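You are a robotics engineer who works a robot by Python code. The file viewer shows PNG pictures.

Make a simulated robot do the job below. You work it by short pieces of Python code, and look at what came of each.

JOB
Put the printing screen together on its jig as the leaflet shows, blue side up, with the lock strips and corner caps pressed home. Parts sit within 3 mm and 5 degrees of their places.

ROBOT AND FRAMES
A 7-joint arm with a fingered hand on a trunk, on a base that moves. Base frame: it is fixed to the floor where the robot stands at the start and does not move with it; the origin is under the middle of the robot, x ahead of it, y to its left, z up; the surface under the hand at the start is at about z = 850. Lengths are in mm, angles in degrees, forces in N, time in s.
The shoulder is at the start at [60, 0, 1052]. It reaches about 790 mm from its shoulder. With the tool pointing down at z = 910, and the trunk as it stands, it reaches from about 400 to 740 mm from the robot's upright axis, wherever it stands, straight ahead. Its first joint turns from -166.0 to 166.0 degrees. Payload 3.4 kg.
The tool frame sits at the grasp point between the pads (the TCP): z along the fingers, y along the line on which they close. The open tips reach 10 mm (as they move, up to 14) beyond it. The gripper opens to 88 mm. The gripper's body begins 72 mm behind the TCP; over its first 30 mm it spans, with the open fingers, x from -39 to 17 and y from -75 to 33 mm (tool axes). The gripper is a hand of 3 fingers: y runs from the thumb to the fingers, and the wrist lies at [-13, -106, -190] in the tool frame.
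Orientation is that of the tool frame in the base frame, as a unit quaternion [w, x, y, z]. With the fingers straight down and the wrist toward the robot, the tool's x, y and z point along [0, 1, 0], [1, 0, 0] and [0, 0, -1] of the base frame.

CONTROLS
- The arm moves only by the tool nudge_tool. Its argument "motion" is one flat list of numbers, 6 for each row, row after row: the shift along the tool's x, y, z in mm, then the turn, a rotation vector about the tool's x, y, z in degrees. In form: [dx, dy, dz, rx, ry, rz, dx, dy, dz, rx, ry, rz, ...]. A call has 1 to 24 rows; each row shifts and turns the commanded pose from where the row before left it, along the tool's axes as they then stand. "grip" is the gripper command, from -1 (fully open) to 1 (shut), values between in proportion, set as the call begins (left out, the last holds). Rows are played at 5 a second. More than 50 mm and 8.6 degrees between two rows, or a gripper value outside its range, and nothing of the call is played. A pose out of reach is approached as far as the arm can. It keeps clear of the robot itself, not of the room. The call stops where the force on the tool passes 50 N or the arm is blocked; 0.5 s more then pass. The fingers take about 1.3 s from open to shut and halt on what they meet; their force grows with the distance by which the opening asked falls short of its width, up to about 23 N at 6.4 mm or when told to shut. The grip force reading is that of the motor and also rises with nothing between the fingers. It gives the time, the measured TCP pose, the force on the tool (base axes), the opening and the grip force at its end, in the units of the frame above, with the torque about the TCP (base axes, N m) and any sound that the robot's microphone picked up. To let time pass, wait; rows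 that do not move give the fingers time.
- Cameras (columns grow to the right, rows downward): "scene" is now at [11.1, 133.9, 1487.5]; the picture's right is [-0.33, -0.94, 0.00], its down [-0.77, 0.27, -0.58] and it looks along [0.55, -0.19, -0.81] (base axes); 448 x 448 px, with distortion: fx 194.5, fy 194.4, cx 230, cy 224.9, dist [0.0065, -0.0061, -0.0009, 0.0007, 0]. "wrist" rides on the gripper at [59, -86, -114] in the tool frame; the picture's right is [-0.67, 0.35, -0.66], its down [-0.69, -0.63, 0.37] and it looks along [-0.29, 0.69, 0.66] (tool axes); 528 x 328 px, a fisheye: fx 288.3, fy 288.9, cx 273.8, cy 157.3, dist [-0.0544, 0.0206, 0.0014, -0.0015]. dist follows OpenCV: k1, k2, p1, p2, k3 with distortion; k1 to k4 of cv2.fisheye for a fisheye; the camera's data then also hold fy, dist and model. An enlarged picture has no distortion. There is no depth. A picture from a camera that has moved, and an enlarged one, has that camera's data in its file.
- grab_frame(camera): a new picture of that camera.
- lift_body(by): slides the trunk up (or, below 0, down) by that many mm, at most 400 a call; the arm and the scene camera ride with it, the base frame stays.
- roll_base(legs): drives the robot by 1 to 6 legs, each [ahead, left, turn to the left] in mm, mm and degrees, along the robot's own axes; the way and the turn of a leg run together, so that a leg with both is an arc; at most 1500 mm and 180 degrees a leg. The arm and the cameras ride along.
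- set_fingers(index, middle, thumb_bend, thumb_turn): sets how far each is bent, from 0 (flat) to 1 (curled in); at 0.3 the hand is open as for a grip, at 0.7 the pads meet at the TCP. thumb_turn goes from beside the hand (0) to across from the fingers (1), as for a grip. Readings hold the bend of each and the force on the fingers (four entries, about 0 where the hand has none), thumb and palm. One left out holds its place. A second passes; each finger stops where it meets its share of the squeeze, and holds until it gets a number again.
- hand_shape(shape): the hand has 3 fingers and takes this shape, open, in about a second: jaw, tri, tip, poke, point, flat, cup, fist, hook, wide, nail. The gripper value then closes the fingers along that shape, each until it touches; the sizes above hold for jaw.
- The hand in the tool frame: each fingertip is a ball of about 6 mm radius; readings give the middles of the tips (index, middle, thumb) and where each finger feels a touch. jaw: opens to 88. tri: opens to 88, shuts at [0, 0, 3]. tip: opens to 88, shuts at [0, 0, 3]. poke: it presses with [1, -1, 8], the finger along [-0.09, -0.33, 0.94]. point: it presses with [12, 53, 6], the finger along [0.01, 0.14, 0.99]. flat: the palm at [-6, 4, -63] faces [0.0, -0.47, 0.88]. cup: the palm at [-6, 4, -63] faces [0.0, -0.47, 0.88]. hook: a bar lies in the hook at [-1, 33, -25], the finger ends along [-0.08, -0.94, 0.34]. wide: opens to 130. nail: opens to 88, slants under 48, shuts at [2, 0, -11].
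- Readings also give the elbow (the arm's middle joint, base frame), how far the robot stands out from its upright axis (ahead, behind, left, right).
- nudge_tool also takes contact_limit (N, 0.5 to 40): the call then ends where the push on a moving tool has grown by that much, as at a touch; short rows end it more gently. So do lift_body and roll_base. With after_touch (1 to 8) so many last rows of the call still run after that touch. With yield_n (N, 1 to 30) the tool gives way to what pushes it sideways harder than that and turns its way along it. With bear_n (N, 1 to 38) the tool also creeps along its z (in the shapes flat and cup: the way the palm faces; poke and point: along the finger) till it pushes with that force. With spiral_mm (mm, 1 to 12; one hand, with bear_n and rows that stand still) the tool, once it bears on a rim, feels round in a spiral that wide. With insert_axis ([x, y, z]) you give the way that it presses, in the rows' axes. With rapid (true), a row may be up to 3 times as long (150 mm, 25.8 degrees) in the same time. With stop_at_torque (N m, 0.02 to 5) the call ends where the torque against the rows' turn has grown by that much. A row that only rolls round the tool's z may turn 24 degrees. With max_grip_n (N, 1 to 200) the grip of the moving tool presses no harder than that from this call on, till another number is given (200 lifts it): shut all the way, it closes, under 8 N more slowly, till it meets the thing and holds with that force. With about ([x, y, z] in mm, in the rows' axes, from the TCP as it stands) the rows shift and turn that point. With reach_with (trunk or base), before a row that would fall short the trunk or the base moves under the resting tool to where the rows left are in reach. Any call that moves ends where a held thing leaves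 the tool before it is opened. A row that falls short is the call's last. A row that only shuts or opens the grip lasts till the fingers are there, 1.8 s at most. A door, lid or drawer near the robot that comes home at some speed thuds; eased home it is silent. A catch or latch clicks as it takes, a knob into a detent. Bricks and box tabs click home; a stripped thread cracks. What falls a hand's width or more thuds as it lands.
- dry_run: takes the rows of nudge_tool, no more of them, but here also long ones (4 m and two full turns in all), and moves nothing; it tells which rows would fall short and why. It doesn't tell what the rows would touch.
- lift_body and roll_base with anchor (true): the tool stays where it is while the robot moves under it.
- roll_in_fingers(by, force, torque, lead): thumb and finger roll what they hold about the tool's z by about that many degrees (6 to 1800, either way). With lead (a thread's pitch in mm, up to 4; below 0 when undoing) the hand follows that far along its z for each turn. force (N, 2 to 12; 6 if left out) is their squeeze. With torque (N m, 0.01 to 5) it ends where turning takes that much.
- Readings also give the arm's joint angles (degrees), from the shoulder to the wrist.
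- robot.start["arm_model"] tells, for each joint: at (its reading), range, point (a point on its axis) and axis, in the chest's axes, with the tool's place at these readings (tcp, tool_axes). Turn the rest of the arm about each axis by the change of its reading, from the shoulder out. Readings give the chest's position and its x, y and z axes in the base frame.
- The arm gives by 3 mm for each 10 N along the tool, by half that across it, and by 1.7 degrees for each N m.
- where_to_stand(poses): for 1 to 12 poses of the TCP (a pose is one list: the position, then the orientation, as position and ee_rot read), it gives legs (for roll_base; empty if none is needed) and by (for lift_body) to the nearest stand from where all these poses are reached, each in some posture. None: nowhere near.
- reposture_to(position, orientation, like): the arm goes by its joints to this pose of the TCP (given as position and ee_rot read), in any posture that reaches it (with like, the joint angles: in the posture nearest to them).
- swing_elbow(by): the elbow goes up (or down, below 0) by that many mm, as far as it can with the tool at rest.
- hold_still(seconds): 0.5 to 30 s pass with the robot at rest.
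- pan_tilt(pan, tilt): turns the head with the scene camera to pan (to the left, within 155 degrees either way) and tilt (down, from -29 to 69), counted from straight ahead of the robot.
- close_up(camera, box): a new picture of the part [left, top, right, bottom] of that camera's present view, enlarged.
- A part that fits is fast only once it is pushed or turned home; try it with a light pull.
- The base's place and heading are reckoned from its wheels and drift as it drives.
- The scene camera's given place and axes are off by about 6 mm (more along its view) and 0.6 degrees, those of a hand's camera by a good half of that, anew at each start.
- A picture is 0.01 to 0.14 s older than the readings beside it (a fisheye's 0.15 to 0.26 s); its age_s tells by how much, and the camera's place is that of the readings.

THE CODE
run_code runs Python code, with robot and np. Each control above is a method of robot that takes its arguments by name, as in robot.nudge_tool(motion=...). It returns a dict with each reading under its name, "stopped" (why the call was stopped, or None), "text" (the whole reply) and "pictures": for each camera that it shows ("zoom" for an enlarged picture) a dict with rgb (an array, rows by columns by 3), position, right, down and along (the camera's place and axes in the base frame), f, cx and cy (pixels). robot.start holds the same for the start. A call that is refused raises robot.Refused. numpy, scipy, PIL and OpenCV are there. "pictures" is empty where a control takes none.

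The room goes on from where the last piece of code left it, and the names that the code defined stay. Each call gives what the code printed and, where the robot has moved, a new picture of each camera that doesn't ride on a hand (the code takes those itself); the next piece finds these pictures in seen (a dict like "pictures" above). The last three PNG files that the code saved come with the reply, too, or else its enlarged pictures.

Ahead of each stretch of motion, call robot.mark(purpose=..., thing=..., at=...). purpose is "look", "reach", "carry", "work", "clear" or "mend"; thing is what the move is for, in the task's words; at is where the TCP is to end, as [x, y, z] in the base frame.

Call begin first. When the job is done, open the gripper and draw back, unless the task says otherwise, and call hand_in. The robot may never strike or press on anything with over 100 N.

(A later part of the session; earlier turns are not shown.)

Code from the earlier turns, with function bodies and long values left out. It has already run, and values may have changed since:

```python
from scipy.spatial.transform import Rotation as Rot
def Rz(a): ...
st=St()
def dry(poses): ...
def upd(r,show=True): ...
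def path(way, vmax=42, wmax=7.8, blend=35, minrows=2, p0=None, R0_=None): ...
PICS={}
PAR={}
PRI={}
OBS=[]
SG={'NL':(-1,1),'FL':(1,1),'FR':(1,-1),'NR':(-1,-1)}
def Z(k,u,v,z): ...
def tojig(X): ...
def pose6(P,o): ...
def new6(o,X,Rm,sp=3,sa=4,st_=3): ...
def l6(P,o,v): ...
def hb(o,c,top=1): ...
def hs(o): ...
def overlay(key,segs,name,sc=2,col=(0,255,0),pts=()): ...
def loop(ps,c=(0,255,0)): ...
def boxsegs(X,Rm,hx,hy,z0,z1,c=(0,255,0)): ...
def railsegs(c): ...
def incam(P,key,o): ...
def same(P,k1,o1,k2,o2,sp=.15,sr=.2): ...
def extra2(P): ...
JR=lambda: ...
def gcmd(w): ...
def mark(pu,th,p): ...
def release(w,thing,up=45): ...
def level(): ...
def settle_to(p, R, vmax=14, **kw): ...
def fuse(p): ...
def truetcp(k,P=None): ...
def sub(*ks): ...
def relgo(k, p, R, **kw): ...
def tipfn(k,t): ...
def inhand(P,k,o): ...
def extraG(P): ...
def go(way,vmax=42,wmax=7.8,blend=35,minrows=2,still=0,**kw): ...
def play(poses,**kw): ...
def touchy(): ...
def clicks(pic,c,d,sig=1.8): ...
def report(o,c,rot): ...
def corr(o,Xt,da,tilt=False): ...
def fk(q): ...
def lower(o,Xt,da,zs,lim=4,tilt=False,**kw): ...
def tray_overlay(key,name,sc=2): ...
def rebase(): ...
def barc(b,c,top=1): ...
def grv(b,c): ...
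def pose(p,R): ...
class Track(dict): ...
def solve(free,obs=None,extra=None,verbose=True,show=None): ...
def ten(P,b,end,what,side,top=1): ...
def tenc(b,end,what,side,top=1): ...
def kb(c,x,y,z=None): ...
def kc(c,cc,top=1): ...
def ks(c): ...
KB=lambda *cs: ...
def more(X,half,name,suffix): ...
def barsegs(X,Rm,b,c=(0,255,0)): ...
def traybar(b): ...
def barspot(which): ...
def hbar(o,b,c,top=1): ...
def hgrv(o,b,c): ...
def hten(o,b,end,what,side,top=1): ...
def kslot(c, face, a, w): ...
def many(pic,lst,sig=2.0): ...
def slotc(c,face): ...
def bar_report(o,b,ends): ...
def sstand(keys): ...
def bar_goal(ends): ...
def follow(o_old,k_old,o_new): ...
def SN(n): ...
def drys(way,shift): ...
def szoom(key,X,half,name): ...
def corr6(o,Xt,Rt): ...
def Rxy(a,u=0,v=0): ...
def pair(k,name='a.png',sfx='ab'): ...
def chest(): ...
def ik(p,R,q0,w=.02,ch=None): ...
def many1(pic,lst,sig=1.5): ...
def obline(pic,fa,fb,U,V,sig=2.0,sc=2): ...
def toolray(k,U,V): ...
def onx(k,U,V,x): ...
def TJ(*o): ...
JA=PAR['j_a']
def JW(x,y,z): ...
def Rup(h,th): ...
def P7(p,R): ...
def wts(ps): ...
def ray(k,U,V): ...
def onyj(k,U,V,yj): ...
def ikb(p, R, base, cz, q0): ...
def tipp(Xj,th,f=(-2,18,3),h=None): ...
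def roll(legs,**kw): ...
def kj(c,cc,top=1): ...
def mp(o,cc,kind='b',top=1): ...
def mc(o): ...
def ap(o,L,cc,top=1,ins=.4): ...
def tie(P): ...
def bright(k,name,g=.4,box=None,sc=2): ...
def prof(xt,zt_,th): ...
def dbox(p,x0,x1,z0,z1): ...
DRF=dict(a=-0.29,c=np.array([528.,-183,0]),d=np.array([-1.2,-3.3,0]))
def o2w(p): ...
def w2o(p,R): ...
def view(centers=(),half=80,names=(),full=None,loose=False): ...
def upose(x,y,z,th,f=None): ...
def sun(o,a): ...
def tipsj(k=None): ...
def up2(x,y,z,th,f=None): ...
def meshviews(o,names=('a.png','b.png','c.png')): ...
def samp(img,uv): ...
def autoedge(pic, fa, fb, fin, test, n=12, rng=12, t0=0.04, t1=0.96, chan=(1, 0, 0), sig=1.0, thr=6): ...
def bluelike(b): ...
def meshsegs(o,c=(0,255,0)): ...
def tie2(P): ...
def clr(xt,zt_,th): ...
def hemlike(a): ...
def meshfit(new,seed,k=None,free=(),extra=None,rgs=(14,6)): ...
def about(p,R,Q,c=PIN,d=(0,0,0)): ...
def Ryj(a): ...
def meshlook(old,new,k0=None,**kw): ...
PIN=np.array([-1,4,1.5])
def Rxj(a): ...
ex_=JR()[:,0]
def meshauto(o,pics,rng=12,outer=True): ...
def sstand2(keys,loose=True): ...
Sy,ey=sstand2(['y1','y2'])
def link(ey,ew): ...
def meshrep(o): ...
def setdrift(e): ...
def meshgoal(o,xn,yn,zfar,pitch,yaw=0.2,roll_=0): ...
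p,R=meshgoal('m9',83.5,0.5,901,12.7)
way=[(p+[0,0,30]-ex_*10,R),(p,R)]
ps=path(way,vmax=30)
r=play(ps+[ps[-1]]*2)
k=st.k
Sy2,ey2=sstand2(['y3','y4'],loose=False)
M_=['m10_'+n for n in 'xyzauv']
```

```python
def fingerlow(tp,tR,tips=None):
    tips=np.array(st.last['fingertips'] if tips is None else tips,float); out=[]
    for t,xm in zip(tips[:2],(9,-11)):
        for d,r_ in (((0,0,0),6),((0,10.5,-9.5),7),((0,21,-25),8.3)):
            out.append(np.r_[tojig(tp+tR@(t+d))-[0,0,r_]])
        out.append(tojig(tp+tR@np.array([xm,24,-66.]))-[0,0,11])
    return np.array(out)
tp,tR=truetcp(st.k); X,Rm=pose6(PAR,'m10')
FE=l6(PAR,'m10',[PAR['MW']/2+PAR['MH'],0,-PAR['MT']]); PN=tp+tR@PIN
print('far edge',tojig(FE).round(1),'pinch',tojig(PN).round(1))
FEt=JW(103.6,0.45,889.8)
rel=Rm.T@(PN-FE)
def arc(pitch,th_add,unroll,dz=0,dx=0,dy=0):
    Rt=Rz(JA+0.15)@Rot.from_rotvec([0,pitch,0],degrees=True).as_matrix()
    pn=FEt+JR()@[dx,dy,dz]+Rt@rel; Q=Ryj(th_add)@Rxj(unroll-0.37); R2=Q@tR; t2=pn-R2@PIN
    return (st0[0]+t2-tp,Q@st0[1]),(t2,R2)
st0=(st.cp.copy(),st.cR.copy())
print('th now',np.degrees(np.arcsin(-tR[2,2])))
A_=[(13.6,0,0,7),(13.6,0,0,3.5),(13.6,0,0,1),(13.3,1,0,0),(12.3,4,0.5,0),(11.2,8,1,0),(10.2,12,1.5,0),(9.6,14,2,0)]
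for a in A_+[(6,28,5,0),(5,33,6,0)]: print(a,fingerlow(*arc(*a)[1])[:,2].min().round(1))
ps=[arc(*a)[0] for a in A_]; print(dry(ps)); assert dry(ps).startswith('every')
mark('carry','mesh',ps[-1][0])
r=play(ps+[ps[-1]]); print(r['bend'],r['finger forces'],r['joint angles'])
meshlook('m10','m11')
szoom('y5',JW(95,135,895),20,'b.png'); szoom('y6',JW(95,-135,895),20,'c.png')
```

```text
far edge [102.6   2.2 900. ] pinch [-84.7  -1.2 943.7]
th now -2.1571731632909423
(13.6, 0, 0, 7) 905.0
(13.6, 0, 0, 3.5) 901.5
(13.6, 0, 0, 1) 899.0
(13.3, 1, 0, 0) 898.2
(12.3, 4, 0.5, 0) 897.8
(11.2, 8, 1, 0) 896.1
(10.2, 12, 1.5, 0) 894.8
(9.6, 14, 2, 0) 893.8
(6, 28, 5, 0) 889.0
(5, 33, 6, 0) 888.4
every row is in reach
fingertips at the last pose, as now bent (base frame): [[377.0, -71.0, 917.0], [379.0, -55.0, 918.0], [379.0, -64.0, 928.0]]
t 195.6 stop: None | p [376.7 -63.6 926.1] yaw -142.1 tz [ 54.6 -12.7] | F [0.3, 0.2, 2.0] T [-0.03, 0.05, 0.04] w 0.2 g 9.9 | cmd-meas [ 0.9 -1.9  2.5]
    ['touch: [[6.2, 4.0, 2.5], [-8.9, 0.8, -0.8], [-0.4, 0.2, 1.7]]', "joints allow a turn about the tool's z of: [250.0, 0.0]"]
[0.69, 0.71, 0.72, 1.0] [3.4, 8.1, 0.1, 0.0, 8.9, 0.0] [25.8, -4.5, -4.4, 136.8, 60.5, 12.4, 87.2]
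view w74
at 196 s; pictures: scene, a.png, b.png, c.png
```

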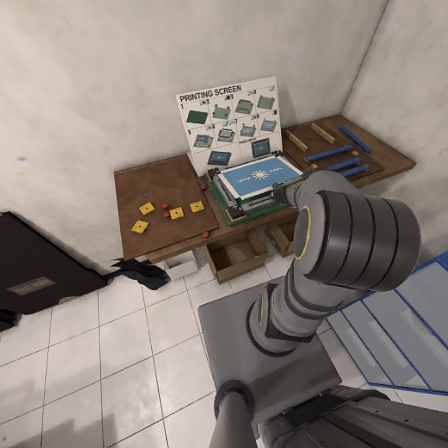

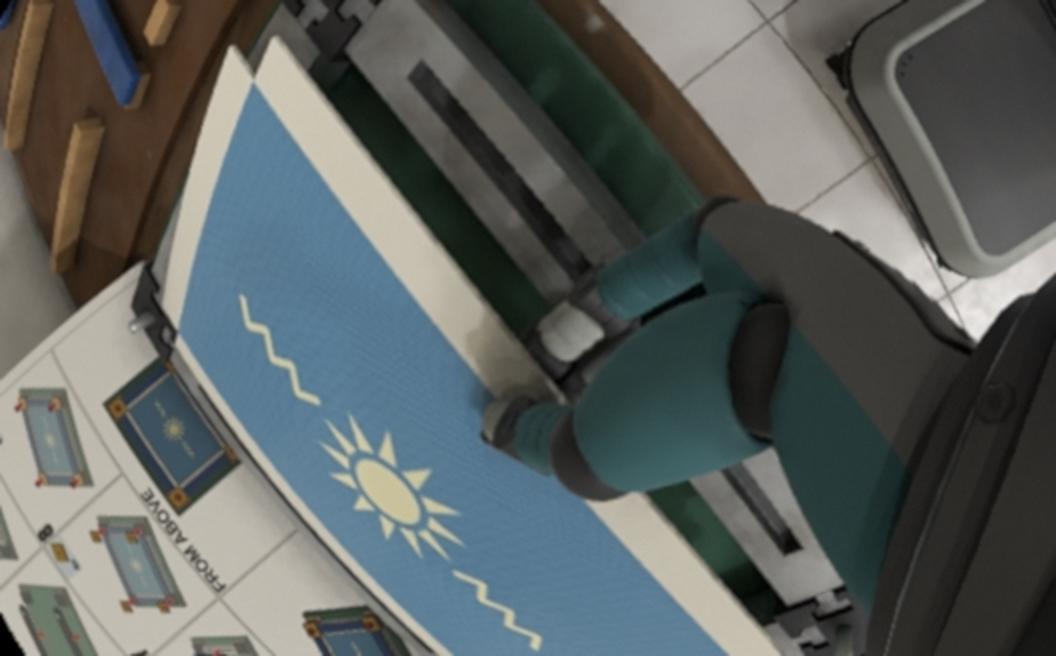

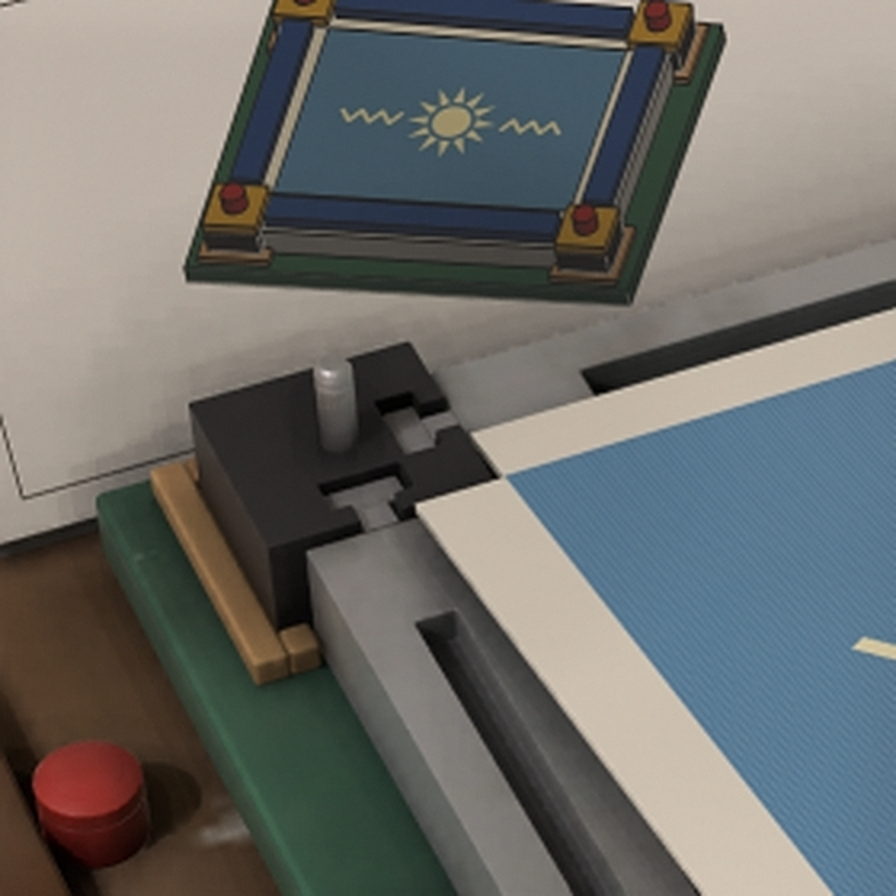

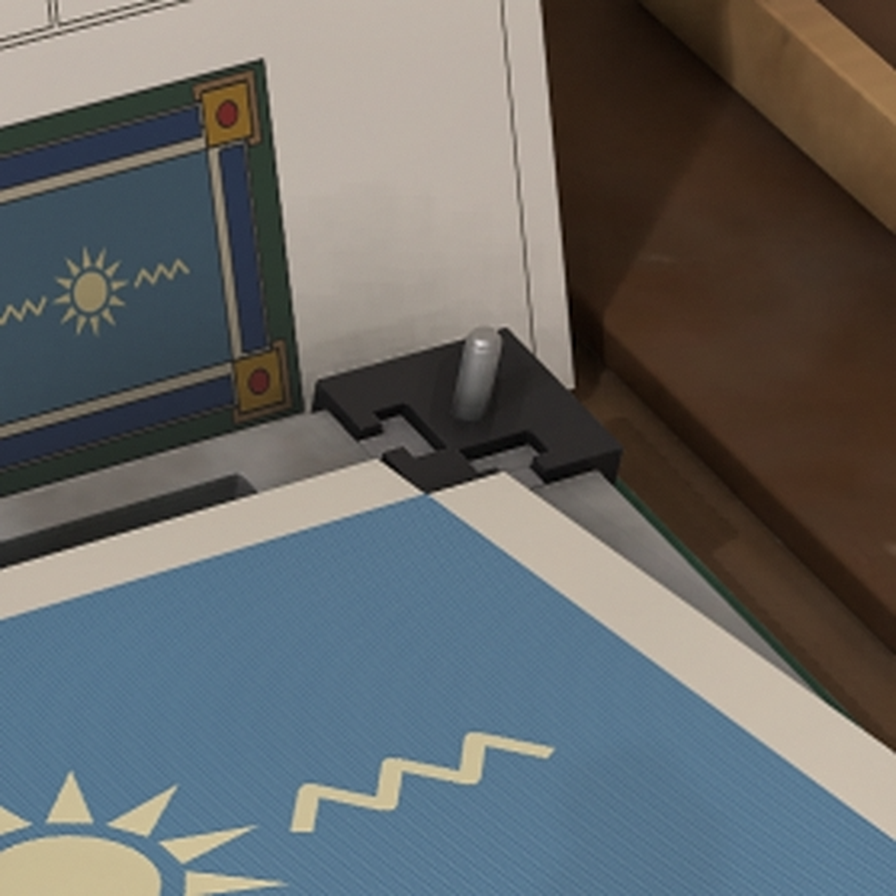

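```python
more((85,162),22,'a.png','d'); more((160,25),40,'b.png','b'); more((400,305),27,'c.png','f'); more((215,312),20,None,'e'); more((330,305),25,None,'c')
```

```text
at 196 s; pictures: a.png, b.png, c.png
```

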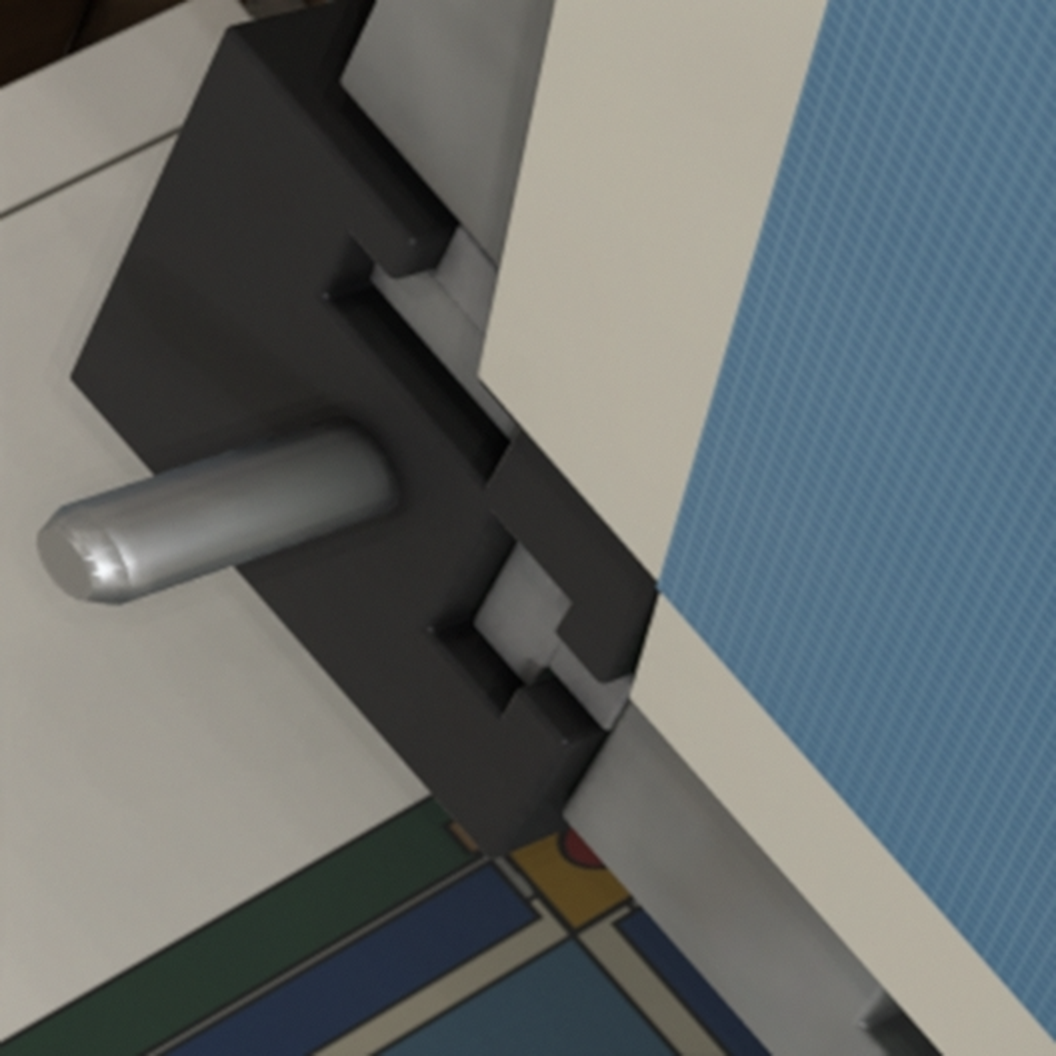

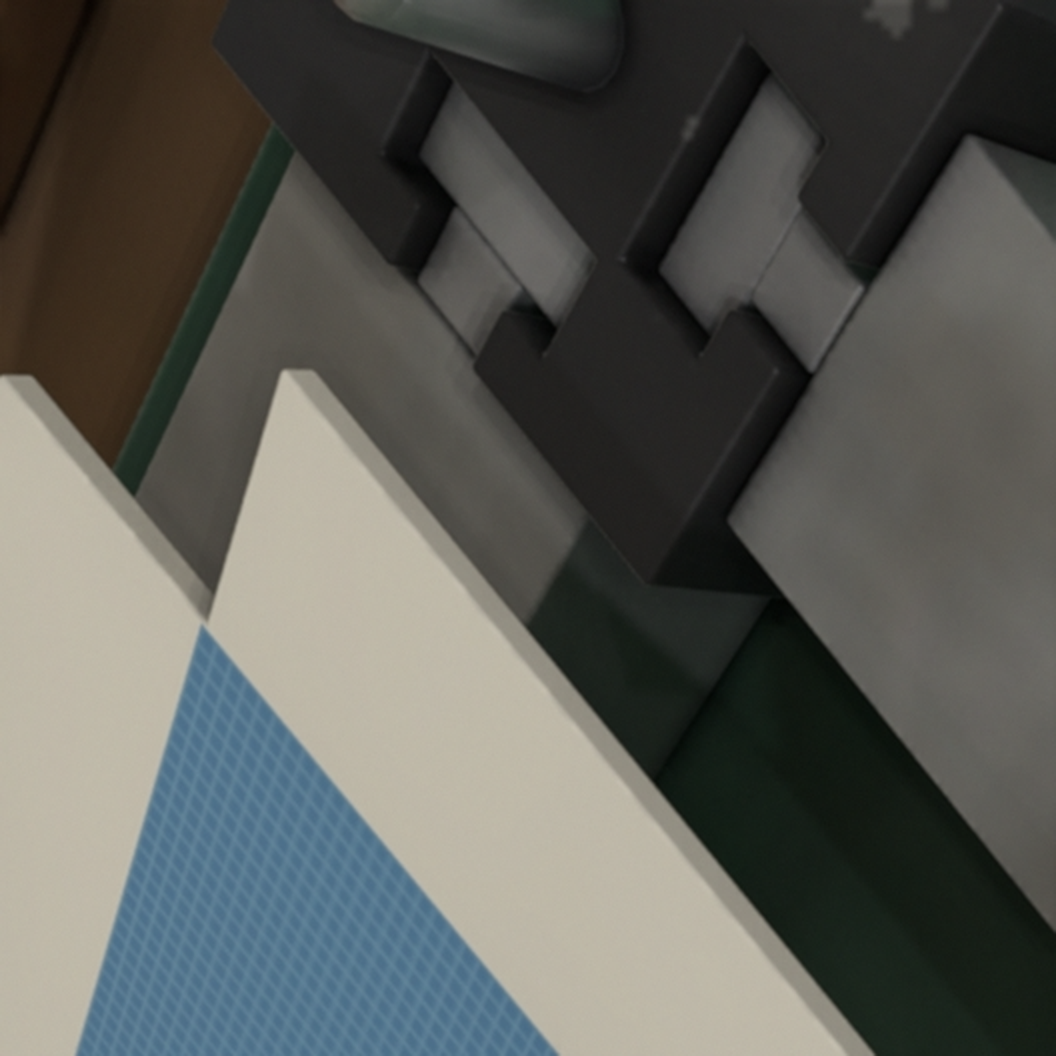

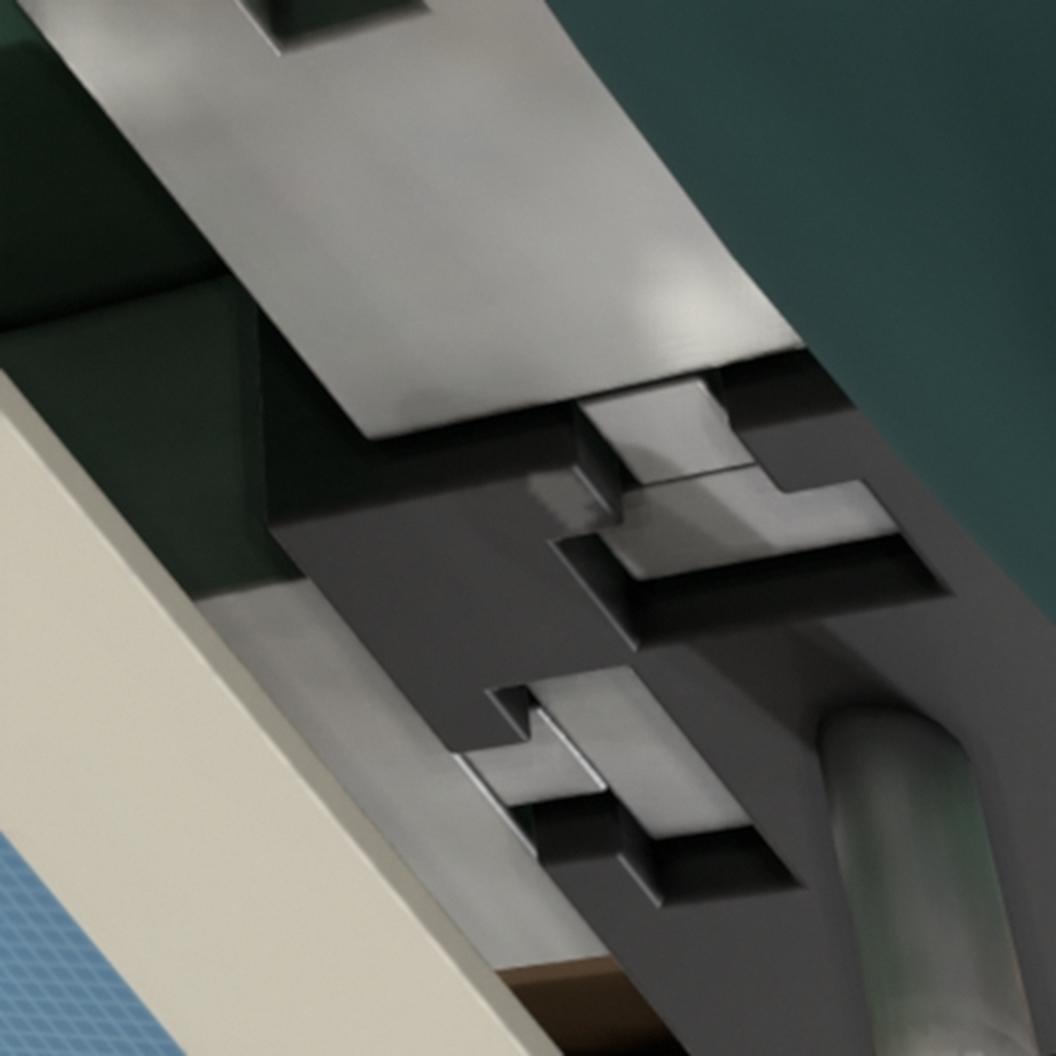

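```python
k=st.k
for q in ('y5','y6'): PICS[q]['stand']=ey2
for a in 'xy': PRI[st.e+'_d'+a]=(PRI[st.e+'_d'+a][0],3)
PRI[st.e+'_rz']=(DRF['a'],.3)
o='m11'
many(k+'d',[(kj('FR','NR'),(227,30)),(kj('FR','FR'),(70,376)),(kj('FR','FL'),(487,857)),(ks('FR'),(64,558)),(mp(o,'FR','y'),(478,376)),(mp(o,'FR','x'),(629,700)),(mp(o,'FR'),(659,590))],sig=3)
many(k+'b',[(kj('NR','FL'),(647,583)),(kj('NR','FR'),(212,42)),(kj('NR','NL'),(1000,6)),(mp(o,'NR'),(203,623)),(mp(o,'NR','x'),(282,370)),(mp(o,'NR','x',0),(313,370))])
many(k+'f',[(kj('NL','FR'),(268,528))],sig=3)
many('y5',[(mp(o,'FL'),(505,476)),(mp(o,'FL','x'),(471,432)),(mp(o,'FL','y'),(416,505))])
many('y6',[(mp(o,'FR'),(428,494)),(mp(o,'FR','x'),(380,459)),(mp(o,'FR','y'),(504,472))])
M_=[o+'_'+n for n in 'xyzauv']
solve(st.S+M_,sub(k,'y5','y6'),verbose=False)
for rg in (10,6):
    meshauto(o,[k+s_ for s_ in ('','a','b','c','d','e','f')],rg); solve(st.S+M_,sub(k,'y5','y6'),verbose=rg==6)
meshrep(o); print([tojig(mp(o,c,'x',0)(PAR)).round(1).tolist() for c in SG]); print(fingerlow(*truetcp(k)).round(1)); print(np.degrees(np.arcsin(-truetcp(k)[1][2,2])))
```

```text
e74_dx=-2.26(0.18), e74_dy=-0.61(0.24), e74_dz=-0.84(0.21), m11_x=462.95(0.25), m11_y=-73.67(0.29), m11_z=909.95(0.27), m11_a=-7.63(0.07), m11_u=-0.02(0.07), m11_v=9.72(0.08)
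rms 0.59 [('w74b', '5', [-2.4, -1.4])]
centre [  0.6   0.4 910. ] yaw 0.49 roll -0.02 pitch 9.72
  NL notch [-86.6 126.9 923.1] block corner [-88.3 128.  892.3]
  FL notch [ 85.1 128.3 893.7] block corner [ 87.8 128.7 892.3]
  FR notch [  87.3 -126.1  893.7] block corner [  88.9 -127.7  892.3]
  NR notch [ -84.4 -127.5  923.1] block corner [ -88.7 -128.7  892.3]
[[-103.8, 126.7, 926.0], [102.3, 128.5, 890.7], [104.5, -125.9, 890.8], [-101.6, -127.7, 926.1]]
[[ -85.8  -10.5  912.6]
 [ -97.4  -12.1  903.5]
 [-114.8  -13.1  895.4]
 [-157.   -11.8  907.1]
 [ -86.6    4.8  912.9]
 [ -98.1    3.3  903.9]
 [-115.5    2.3  895.7]
 [-156.3    7.6  902.4]]
11.634278726325709
at 196 s; pictures: none, as the robot has not moved
```

```python
def fingerlow(tp,tR,tips=None):
    tips=np.array(st.last['fingertips'] if tips is None else tips,float); out=[]
    for t,xm,D,P_ in zip(tips[:2],(9,-11),((0,9.4,-10.4),(0,11.5,-9)),((0,21,-23.5),(0,26,-21))):
        for d,r_ in (((0,0,0),6),(D,7),(P_,8.3)):
            out.append(np.r_[tojig(tp+tR@(t+d))-[0,0,r_]])
    return np.array(out)
tp,tR=truetcp(st.k); X,Rm=pose6(PAR,'m11')
FE=l6(PAR,'m11',[PAR['MW']/2+PAR['MH'],0,-PAR['MT']]); PN=tp+tR@PIN; rel=Rm.T@(PN-FE); FEt=FE+JR()@[0.5,-0.6,0]
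st0=(st.cp.copy(),st.cR.copy())
def arc(pitch,th_add,unroll,yaw):
    Rt=Rz(JA+yaw)@Rot.from_rotvec([0,pitch,0],degrees=True).as_matrix()
    pn=FEt+Rt@rel; Q=Ryj(th_add)@Rxj(unroll); R2=Q@tR; t2=pn-R2@PIN
    return (st0[0]+t2-tp,Q@st0[1]),(t2,R2)
print(fingerlow(tp,tR)[:,2].round(1), (JR().T@tR).round(3))
A_=[(9.9,2,0.3,.45),(9.7,6,1,.4),(9.2,11,2,.35),(8.5,16.5,3,.3),(7.8,22,4,.25),(7.1,26.5,5,.2),(6.6,29,5.5,.2),(6.4,30,6,.2)]
for a in A_: print(a,fingerlow(*arc(*a)[1])[:,2].min().round(1),end=' ')
ps=[arc(*a)[0] for a in A_]; print(dry(ps)); assert dry(ps).startswith('every')
mark('carry','mesh',ps[-1][0])
r=play(ps+[ps[-1]]); print(r['bend'],r['finger forces'],r['joint angles'],r['fingertips'])
meshlook('m11','m12')
szoom('y7',JW(95,135,895),20,'b.png'); szoom('y8',JW(-90,135,900),22,'c.png')
```

```text
[912.6 904.8 895.1 912.9 902.8 890.2] [[-0.  -0.2  1. ]
 [-1.  -0.2 -0.1]
 [ 0.2 -0.9 -0.2]]
(9.9, 2, 0.3, 0.45) 891.7 (9.7, 6, 1, 0.4) 893.0 (9.2, 11, 2, 0.35) 894.0 (8.5, 16.5, 3, 0.3) 894.7 (7.8, 22, 4, 0.25) 895.6 (7.1, 26.5, 5, 0.2) 896.0 (6.6, 29, 5.5, 0.2) 895.8 (6.4, 30, 6, 0.2) 895.8 every row is in reach
fingertips at the last pose, as now bent (base frame): [[375.0, -70.0, 906.0], [377.0, -55.0, 908.0], [381.0, -65.0, 915.0]]
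t 197.4 stop: None | p [379.3 -63.8 913.7] yaw -178.3 tz [41.8 -9.4] | F [-2.2, 0.4, 0.8] T [-0.05, -0.21, 0.02] w 0.2 g 16.6 | cmd-meas [-0.5 -2.   3.6]
    ['touch: [[7.3, 13.8, -9.9], [-9.2, 3.6, 0.4], [-1.6, -1.0, 5.4]]', "joints allow a turn about the tool's z of: [100.0, -50.0]"]
[0.67, 0.7, 0.72, 1.0] [7.9, 7.3, 0.0, 0.0, 16.8, 0.0] [30.3, 7.0, 6.6, 112.2, -2.3, 47.9, 151.4] [[5.3, 10.1, 3.3], [-10.1, 6.9, 2.0], [1.1, -3.3, 0.9]]
view w75
at 197 s; pictures: scene, a.png, b.png, c.png
```

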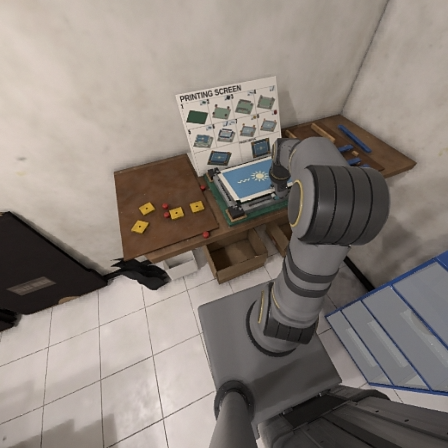

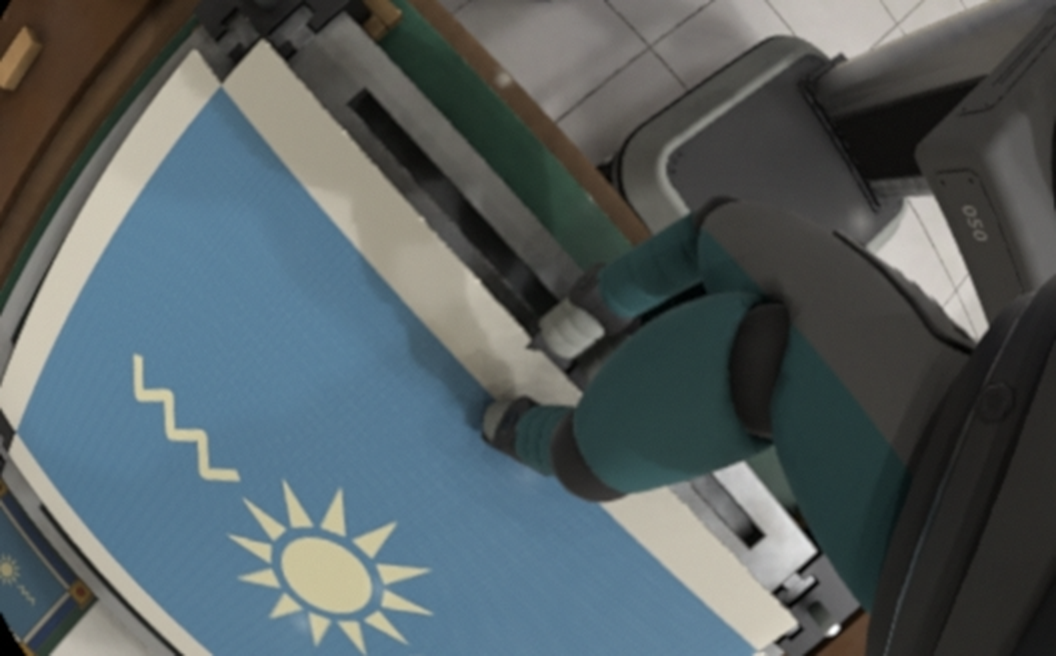

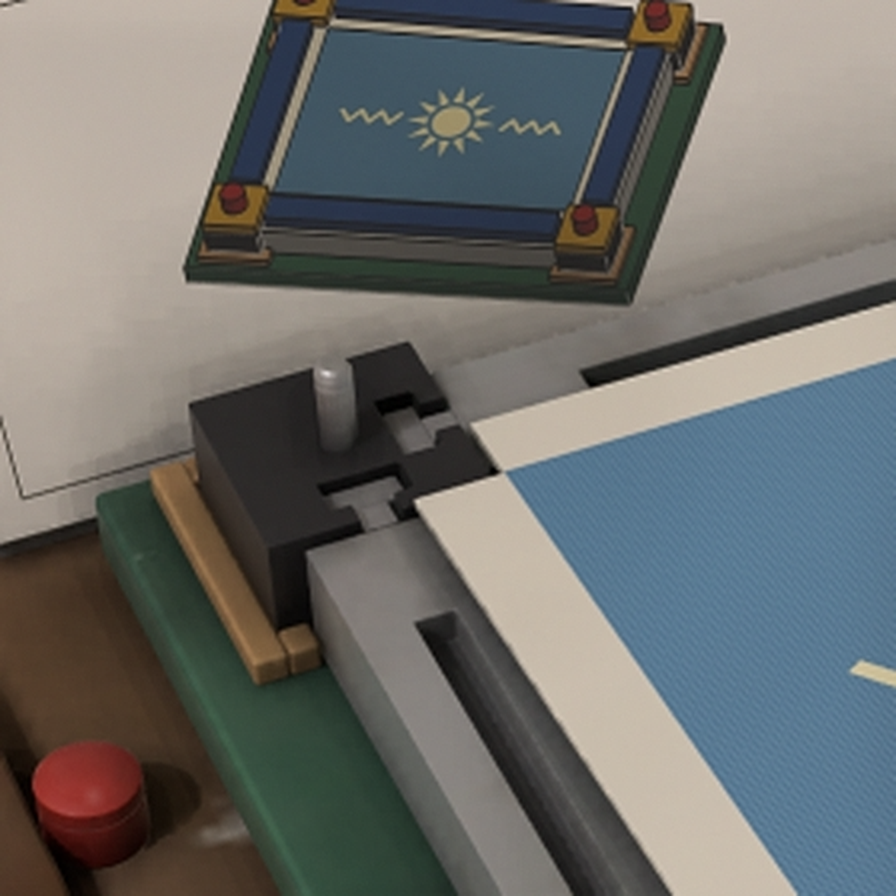

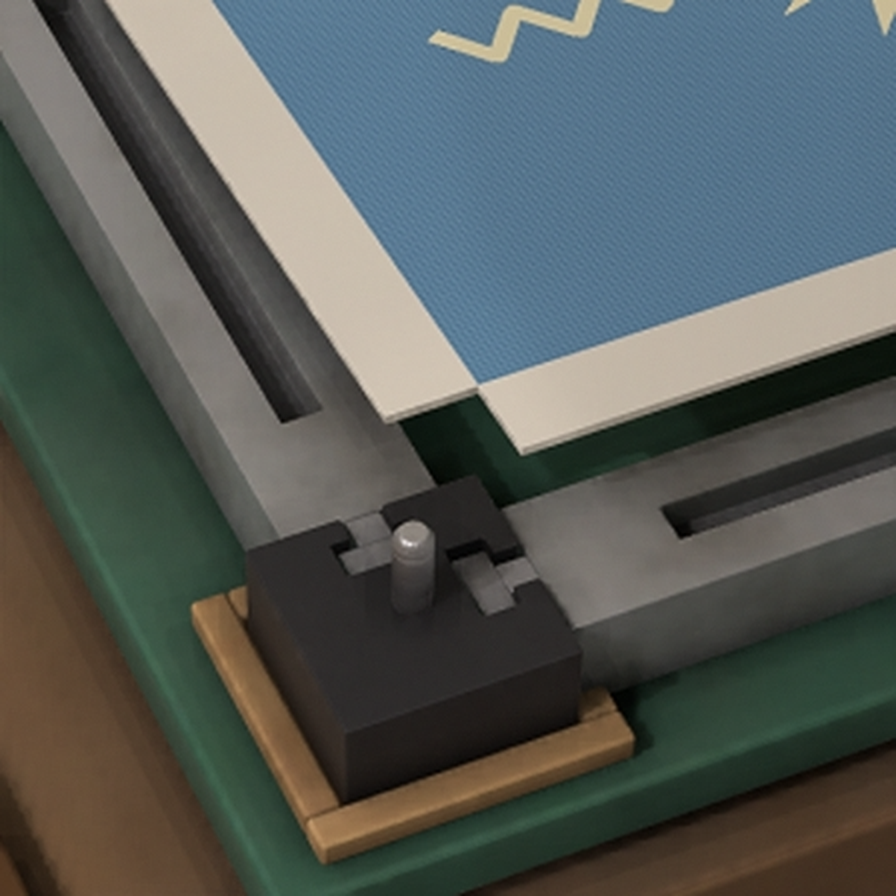

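```python
mark('clear','mesh',JW(-120,0,930))
r=upd(robot.set_fingers(thumb_bend=0.15)); print(r['bend'],r['finger forces'],r['fingertips'])
k=view([],full='a.png'); more((275,190),60,None,'a'); more((20,215),22,None,'d'); more((130,30),40,'b.png','b'); more((395,305),30,'c.png','f')
o='m12'; new6(o,JW(1.5,0.4,902),Rz(JA)@Rot.from_rotvec([0,6,0],degrees=True).as_matrix(),sp=3,sa=1,st_=3)
```

```text
t 198.6 stop: None | p [379.  -64.3 914.2] yaw -178.4 tz [41.5 -9.6] | F [0.1, -0.1, 0.2] T [-0.01, 0.0, 0.0] w 52.3 g 0.1 | cmd-meas [-0.2 -1.5  3.1]
    ['mean force: [-0.67, 0.43, 0.05]', 'touch: [[7.8, 11.5, -12.3], -, -]']
[0.66, 0.7, 0.23, 1.0] [0.3, 0.0, 0.0, 0.1, 0.1, 0.0] [[5.1, 9.5, 3.8], [-10.1, 6.9, 2.0], [-8.2, -55.3, -1.7]]
view w76
at 199 s; pictures: scene, a.png, b.png, c.png
```

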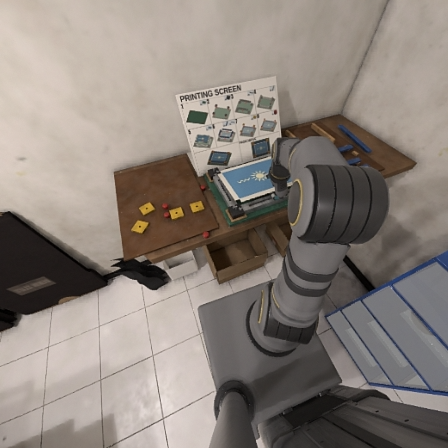

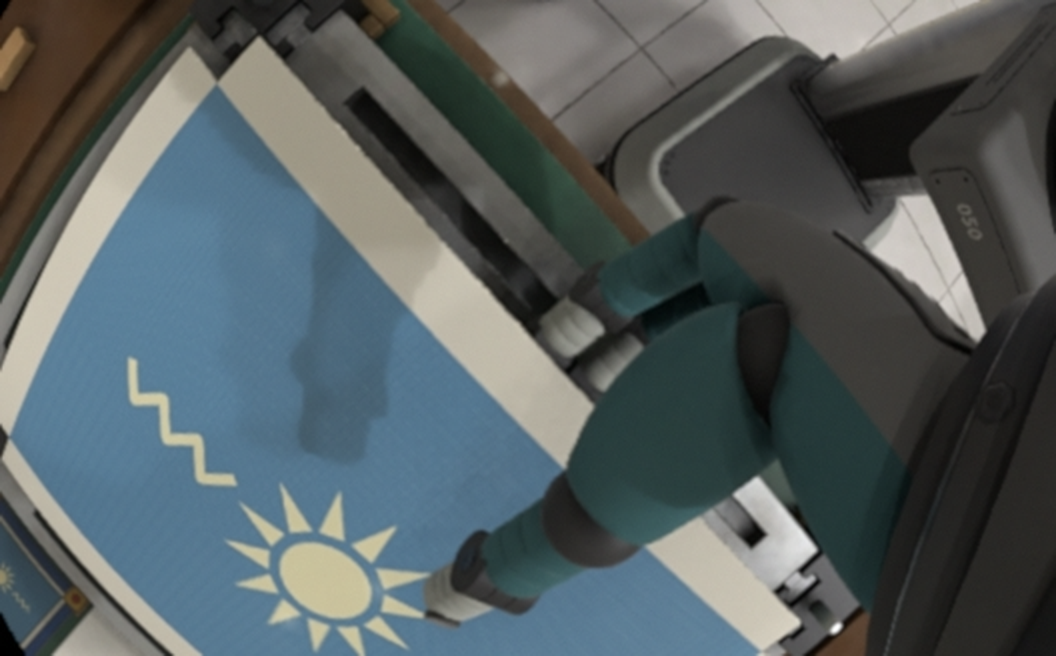

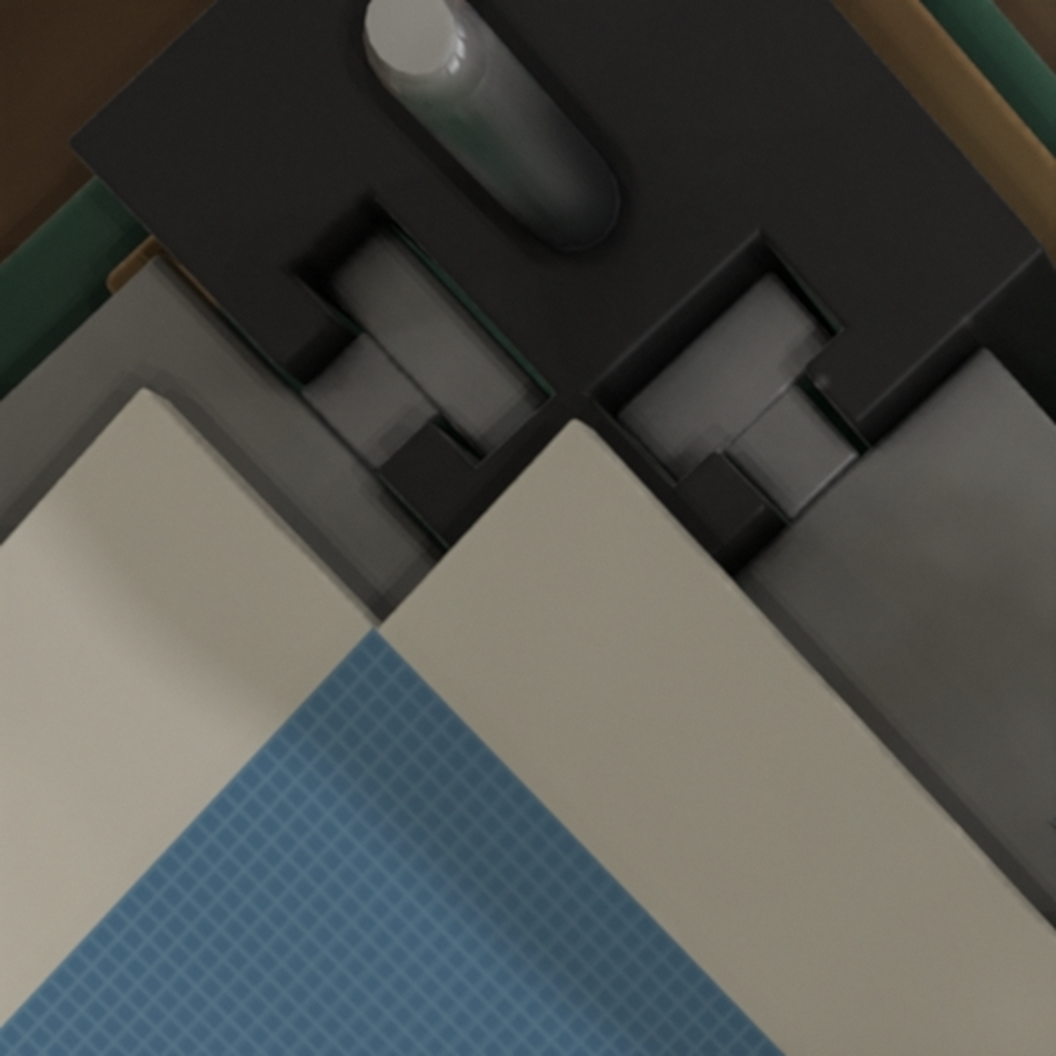

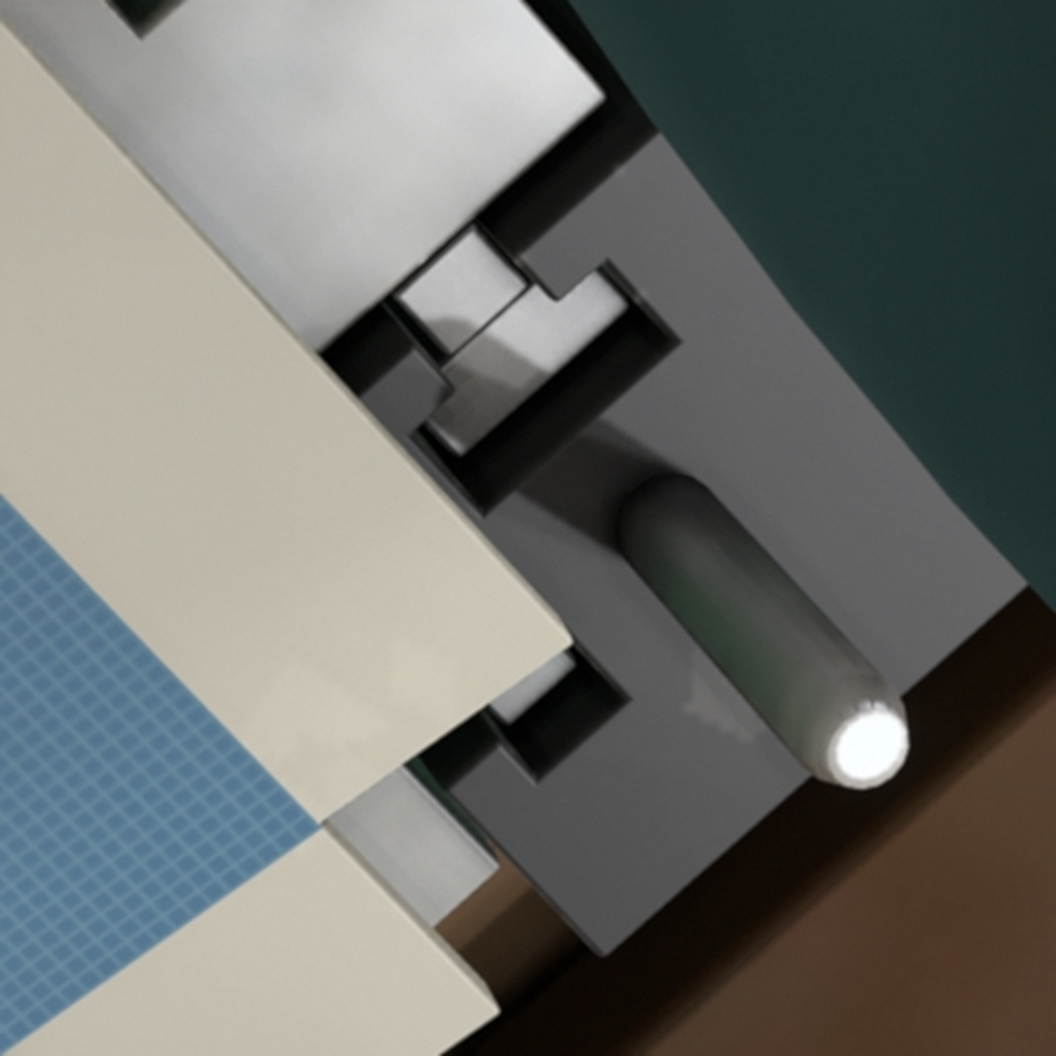

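```python
k=st.k;o='m12'
for a in 'xy': PRI[st.e+'_d'+a]=(PRI[st.e+'_d'+a][0],3)
PRI[st.e+'_rz']=(DRF['a'],.3)
many(k+'b',[(kj('NR','FR'),(69,142)),(kj('NR','NL'),(1040,247)),(ks('NR'),(410,30)),(mp(o,'NR'),(375,629)),(mp(o,'NR','x'),(573,419)),(mp(o,'NR','y'),(144,387))])
many(k+'f',[(kj('NL','FL'),(603,958)),(kj('NL','NL'),(1029,585)),(ks('NL'),(869,746)),(mp(o,'NL'),(319,824)),(mp(o,'NL','x'),(573,642)),(mp(o,'NL','y'),(501,1012))])
many(k,[(mp(o,'FR'),(9,436)),(mc(o),(326,581))],sig=1)
M_=[o+'_'+n for n in 'xyzauv']
solve(st.S+M_,sub(k),verbose=False)
for rg in (10,6):
    meshauto(o,[k+s_ for s_ in ('','a','b','d','f')],rg); solve(st.S+M_,sub(k),verbose=rg==6)
meshrep(o); print([tojig(mp(o,c,'x',0)(PAR)).round(1).tolist() for c in SG]); tp,tR=truetcp(k); print(fingerlow(tp,tR).round(1)); print(np.degrees(np.arcsin(-tR[2,2])),(JR().T@tR).round(2).tolist())
E=l6(PAR,o,[-PAR['MW']/2-PAR['MH'],-11,-PAR['MT']]); print('edge in tool',(tR.T@(E-tp)).round(1))
overlay(k+'a',meshsegs(o),'a.png')
```

```text
e76_dx=-2.35(0.13), e76_dy=-0.81(0.22), e76_dz=-1.23(0.16), m12_x=463.76(0.13), m12_y=-74.40(0.26), m12_z=903.01(0.20), m12_a=-7.95(0.05), m12_u=0.02(0.11), m12_v=5.93(0.09)
rms 1.72 [('w76f', '1', [19.4, -18.8]), ('w76f', '2', [-2.7, 1.4])]
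centre [  1.5  -0.2 903. ] yaw 0.17 roll 0.02 pitch 5.93
  NL notch [-85.6 126.7 910.5] block corner [-88.3 128.  892.3]
  FL notch [ 87.6 127.3 892.5] block corner [ 87.8 128.7 892.3]
  FR notch [  88.3 -127.1  892.4] block corner [  88.9 -127.7  892.3]
  NR notch [ -84.9 -127.7  910.4] block corner [ -88.7 -128.7  892.3]
[[-103.0, 126.7, 912.3], [105.0, 127.3, 890.7], [105.7, -127.1, 890.6], [-102.2, -127.7, 912.2]]
[[ -89.4   -9.6  897.6]
 [-103.4  -10.   896.7]
 [-120.9  -10.5  895.7]
 [ -89.4    5.9  898.8]
 [-103.8    5.1  895.4]
 [-122.5    4.3  891.5]]
42.009560777350664 [[0.03, -0.67, 0.74], [-0.99, -0.11, -0.06], [0.13, -0.73, -0.67]]
edge in tool [  7.7  12.2 -11.6]
at 199 s; pictures: a.png
```

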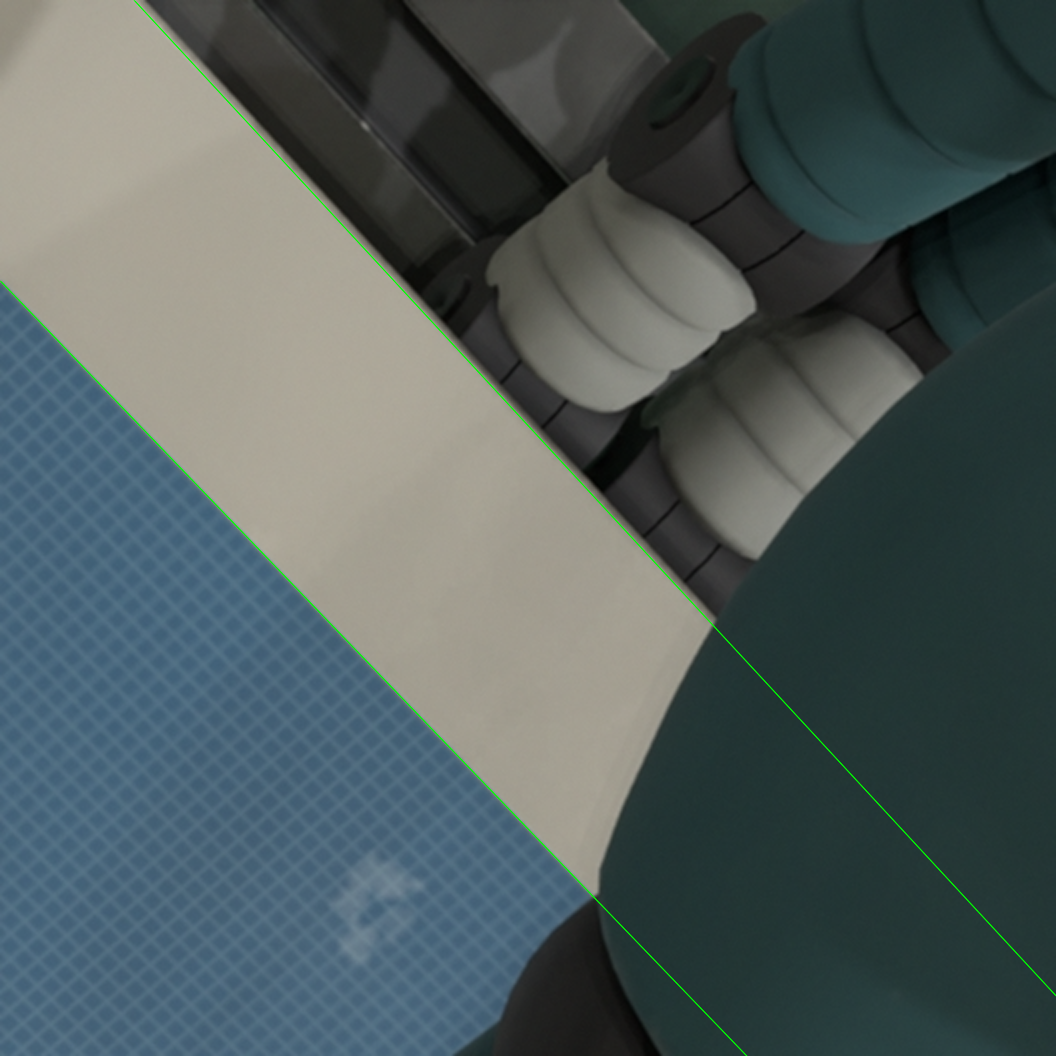

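```python
OBS[:]=[x for x in OBS if not(x[0]=='w76f' and x[5]=='1')]
st0=(st.cp.copy(),st.cR.copy())
def steep(a,dx,dz):
    Q=Ryj(a); R2=Q@tR; t2=E+Q@(tp-E)+JR()@[dx,0,dz]; return (st0[0]+t2-tp,Q@st0[1]),(t2,R2)
A_=[(3,0,0),(9,0,-.3),(16,0,-.6),(23,0,-.8),(29,-.3,-.8),(32,-1.5,-.8),(33,-4,-.7),(33,-7,-.7),(33,-10,-.7),(33,-13,-.7),(33,-16,-.5),(33,-19,0.5),(33,-22,4),(33,-24,12),(33,-25,22)]
for a in A_: f=fingerlow(*steep(*a)[1]); print(a,f[0,[0,2]].round(1).tolist(),f[:,2].min().round(1))
ps=[steep(*a)[0] for a in A_]; print(dry(ps)); assert dry(ps).startswith('every')
mark('clear','mesh',ps[-1][0]); st.e0=st.cp-st.p
r=play(ps+[ps[-1]],contact_limit=8); print(r['bend'],r['finger forces'],r['joint angles'])
k=view([JW(-92,-132,892),JW(-92,132,892)],half=[35,25],names=[None,None],full='a.png'); pair(k,'b.png')
szoom('y9',JW(0,135,895),36,'c.png')
```

```text
(3, 0, 0) [-89.9, 897.0] 892.6
(9, 0, -0.3) [-90.9, 895.4] 894.5
(16, 0, -0.6) [-92.3, 893.7] 893.7
(23, 0, -0.8) [-93.8, 892.4] 892.4
(29, -0.3, -0.8) [-95.5, 891.5] 891.5
(32, -1.5, -0.8) [-97.5, 891.2] 891.2
(33, -4, -0.7) [-100.2, 891.2] 891.2
(33, -7, -0.7) [-103.2, 891.2] 891.2
(33, -10, -0.7) [-106.2, 891.2] 891.2
(33, -13, -0.7) [-109.2, 891.2] 891.2
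(33, -16, -0.5) [-112.2, 891.4] 891.4
(33, -19, 0.5) [-115.2, 892.4] 892.4
(33, -22, 4) [-118.2, 895.9] 895.9
(33, -24, 12) [-120.2, 903.9] 903.9
(33, -25, 22) [-121.2, 913.9] 913.9
every row is in reach
fingertips at the last pose, as now bent (base frame): [[342.0, -65.0, 920.0], [345.0, -50.0, 921.0], [405.0, -53.0, 941.0]]
t 202.3 stop: None | p [350.4 -60.3 926.7] yaw 178.7 tz [14.  -5.3] | F [-0.1, 0.4, 0.2] T [0.03, -0.02, 0.0] w 55.0 g 0.1 | cmd-meas [ 1.1 -1.6  3.5]
    ["joints allow a turn about the tool's z of: [60.0, -130.0]"]
[0.66, 0.7, 0.17, 1.0] [0.1, 0.1, 0.1, 0.0, 0.0, 0.1] [21.8, 24.1, 4.4, 85.8, -15.8, 89.0, 157.4]
view w77
at 202 s; pictures: scene, a.png, b.png, c.png
```

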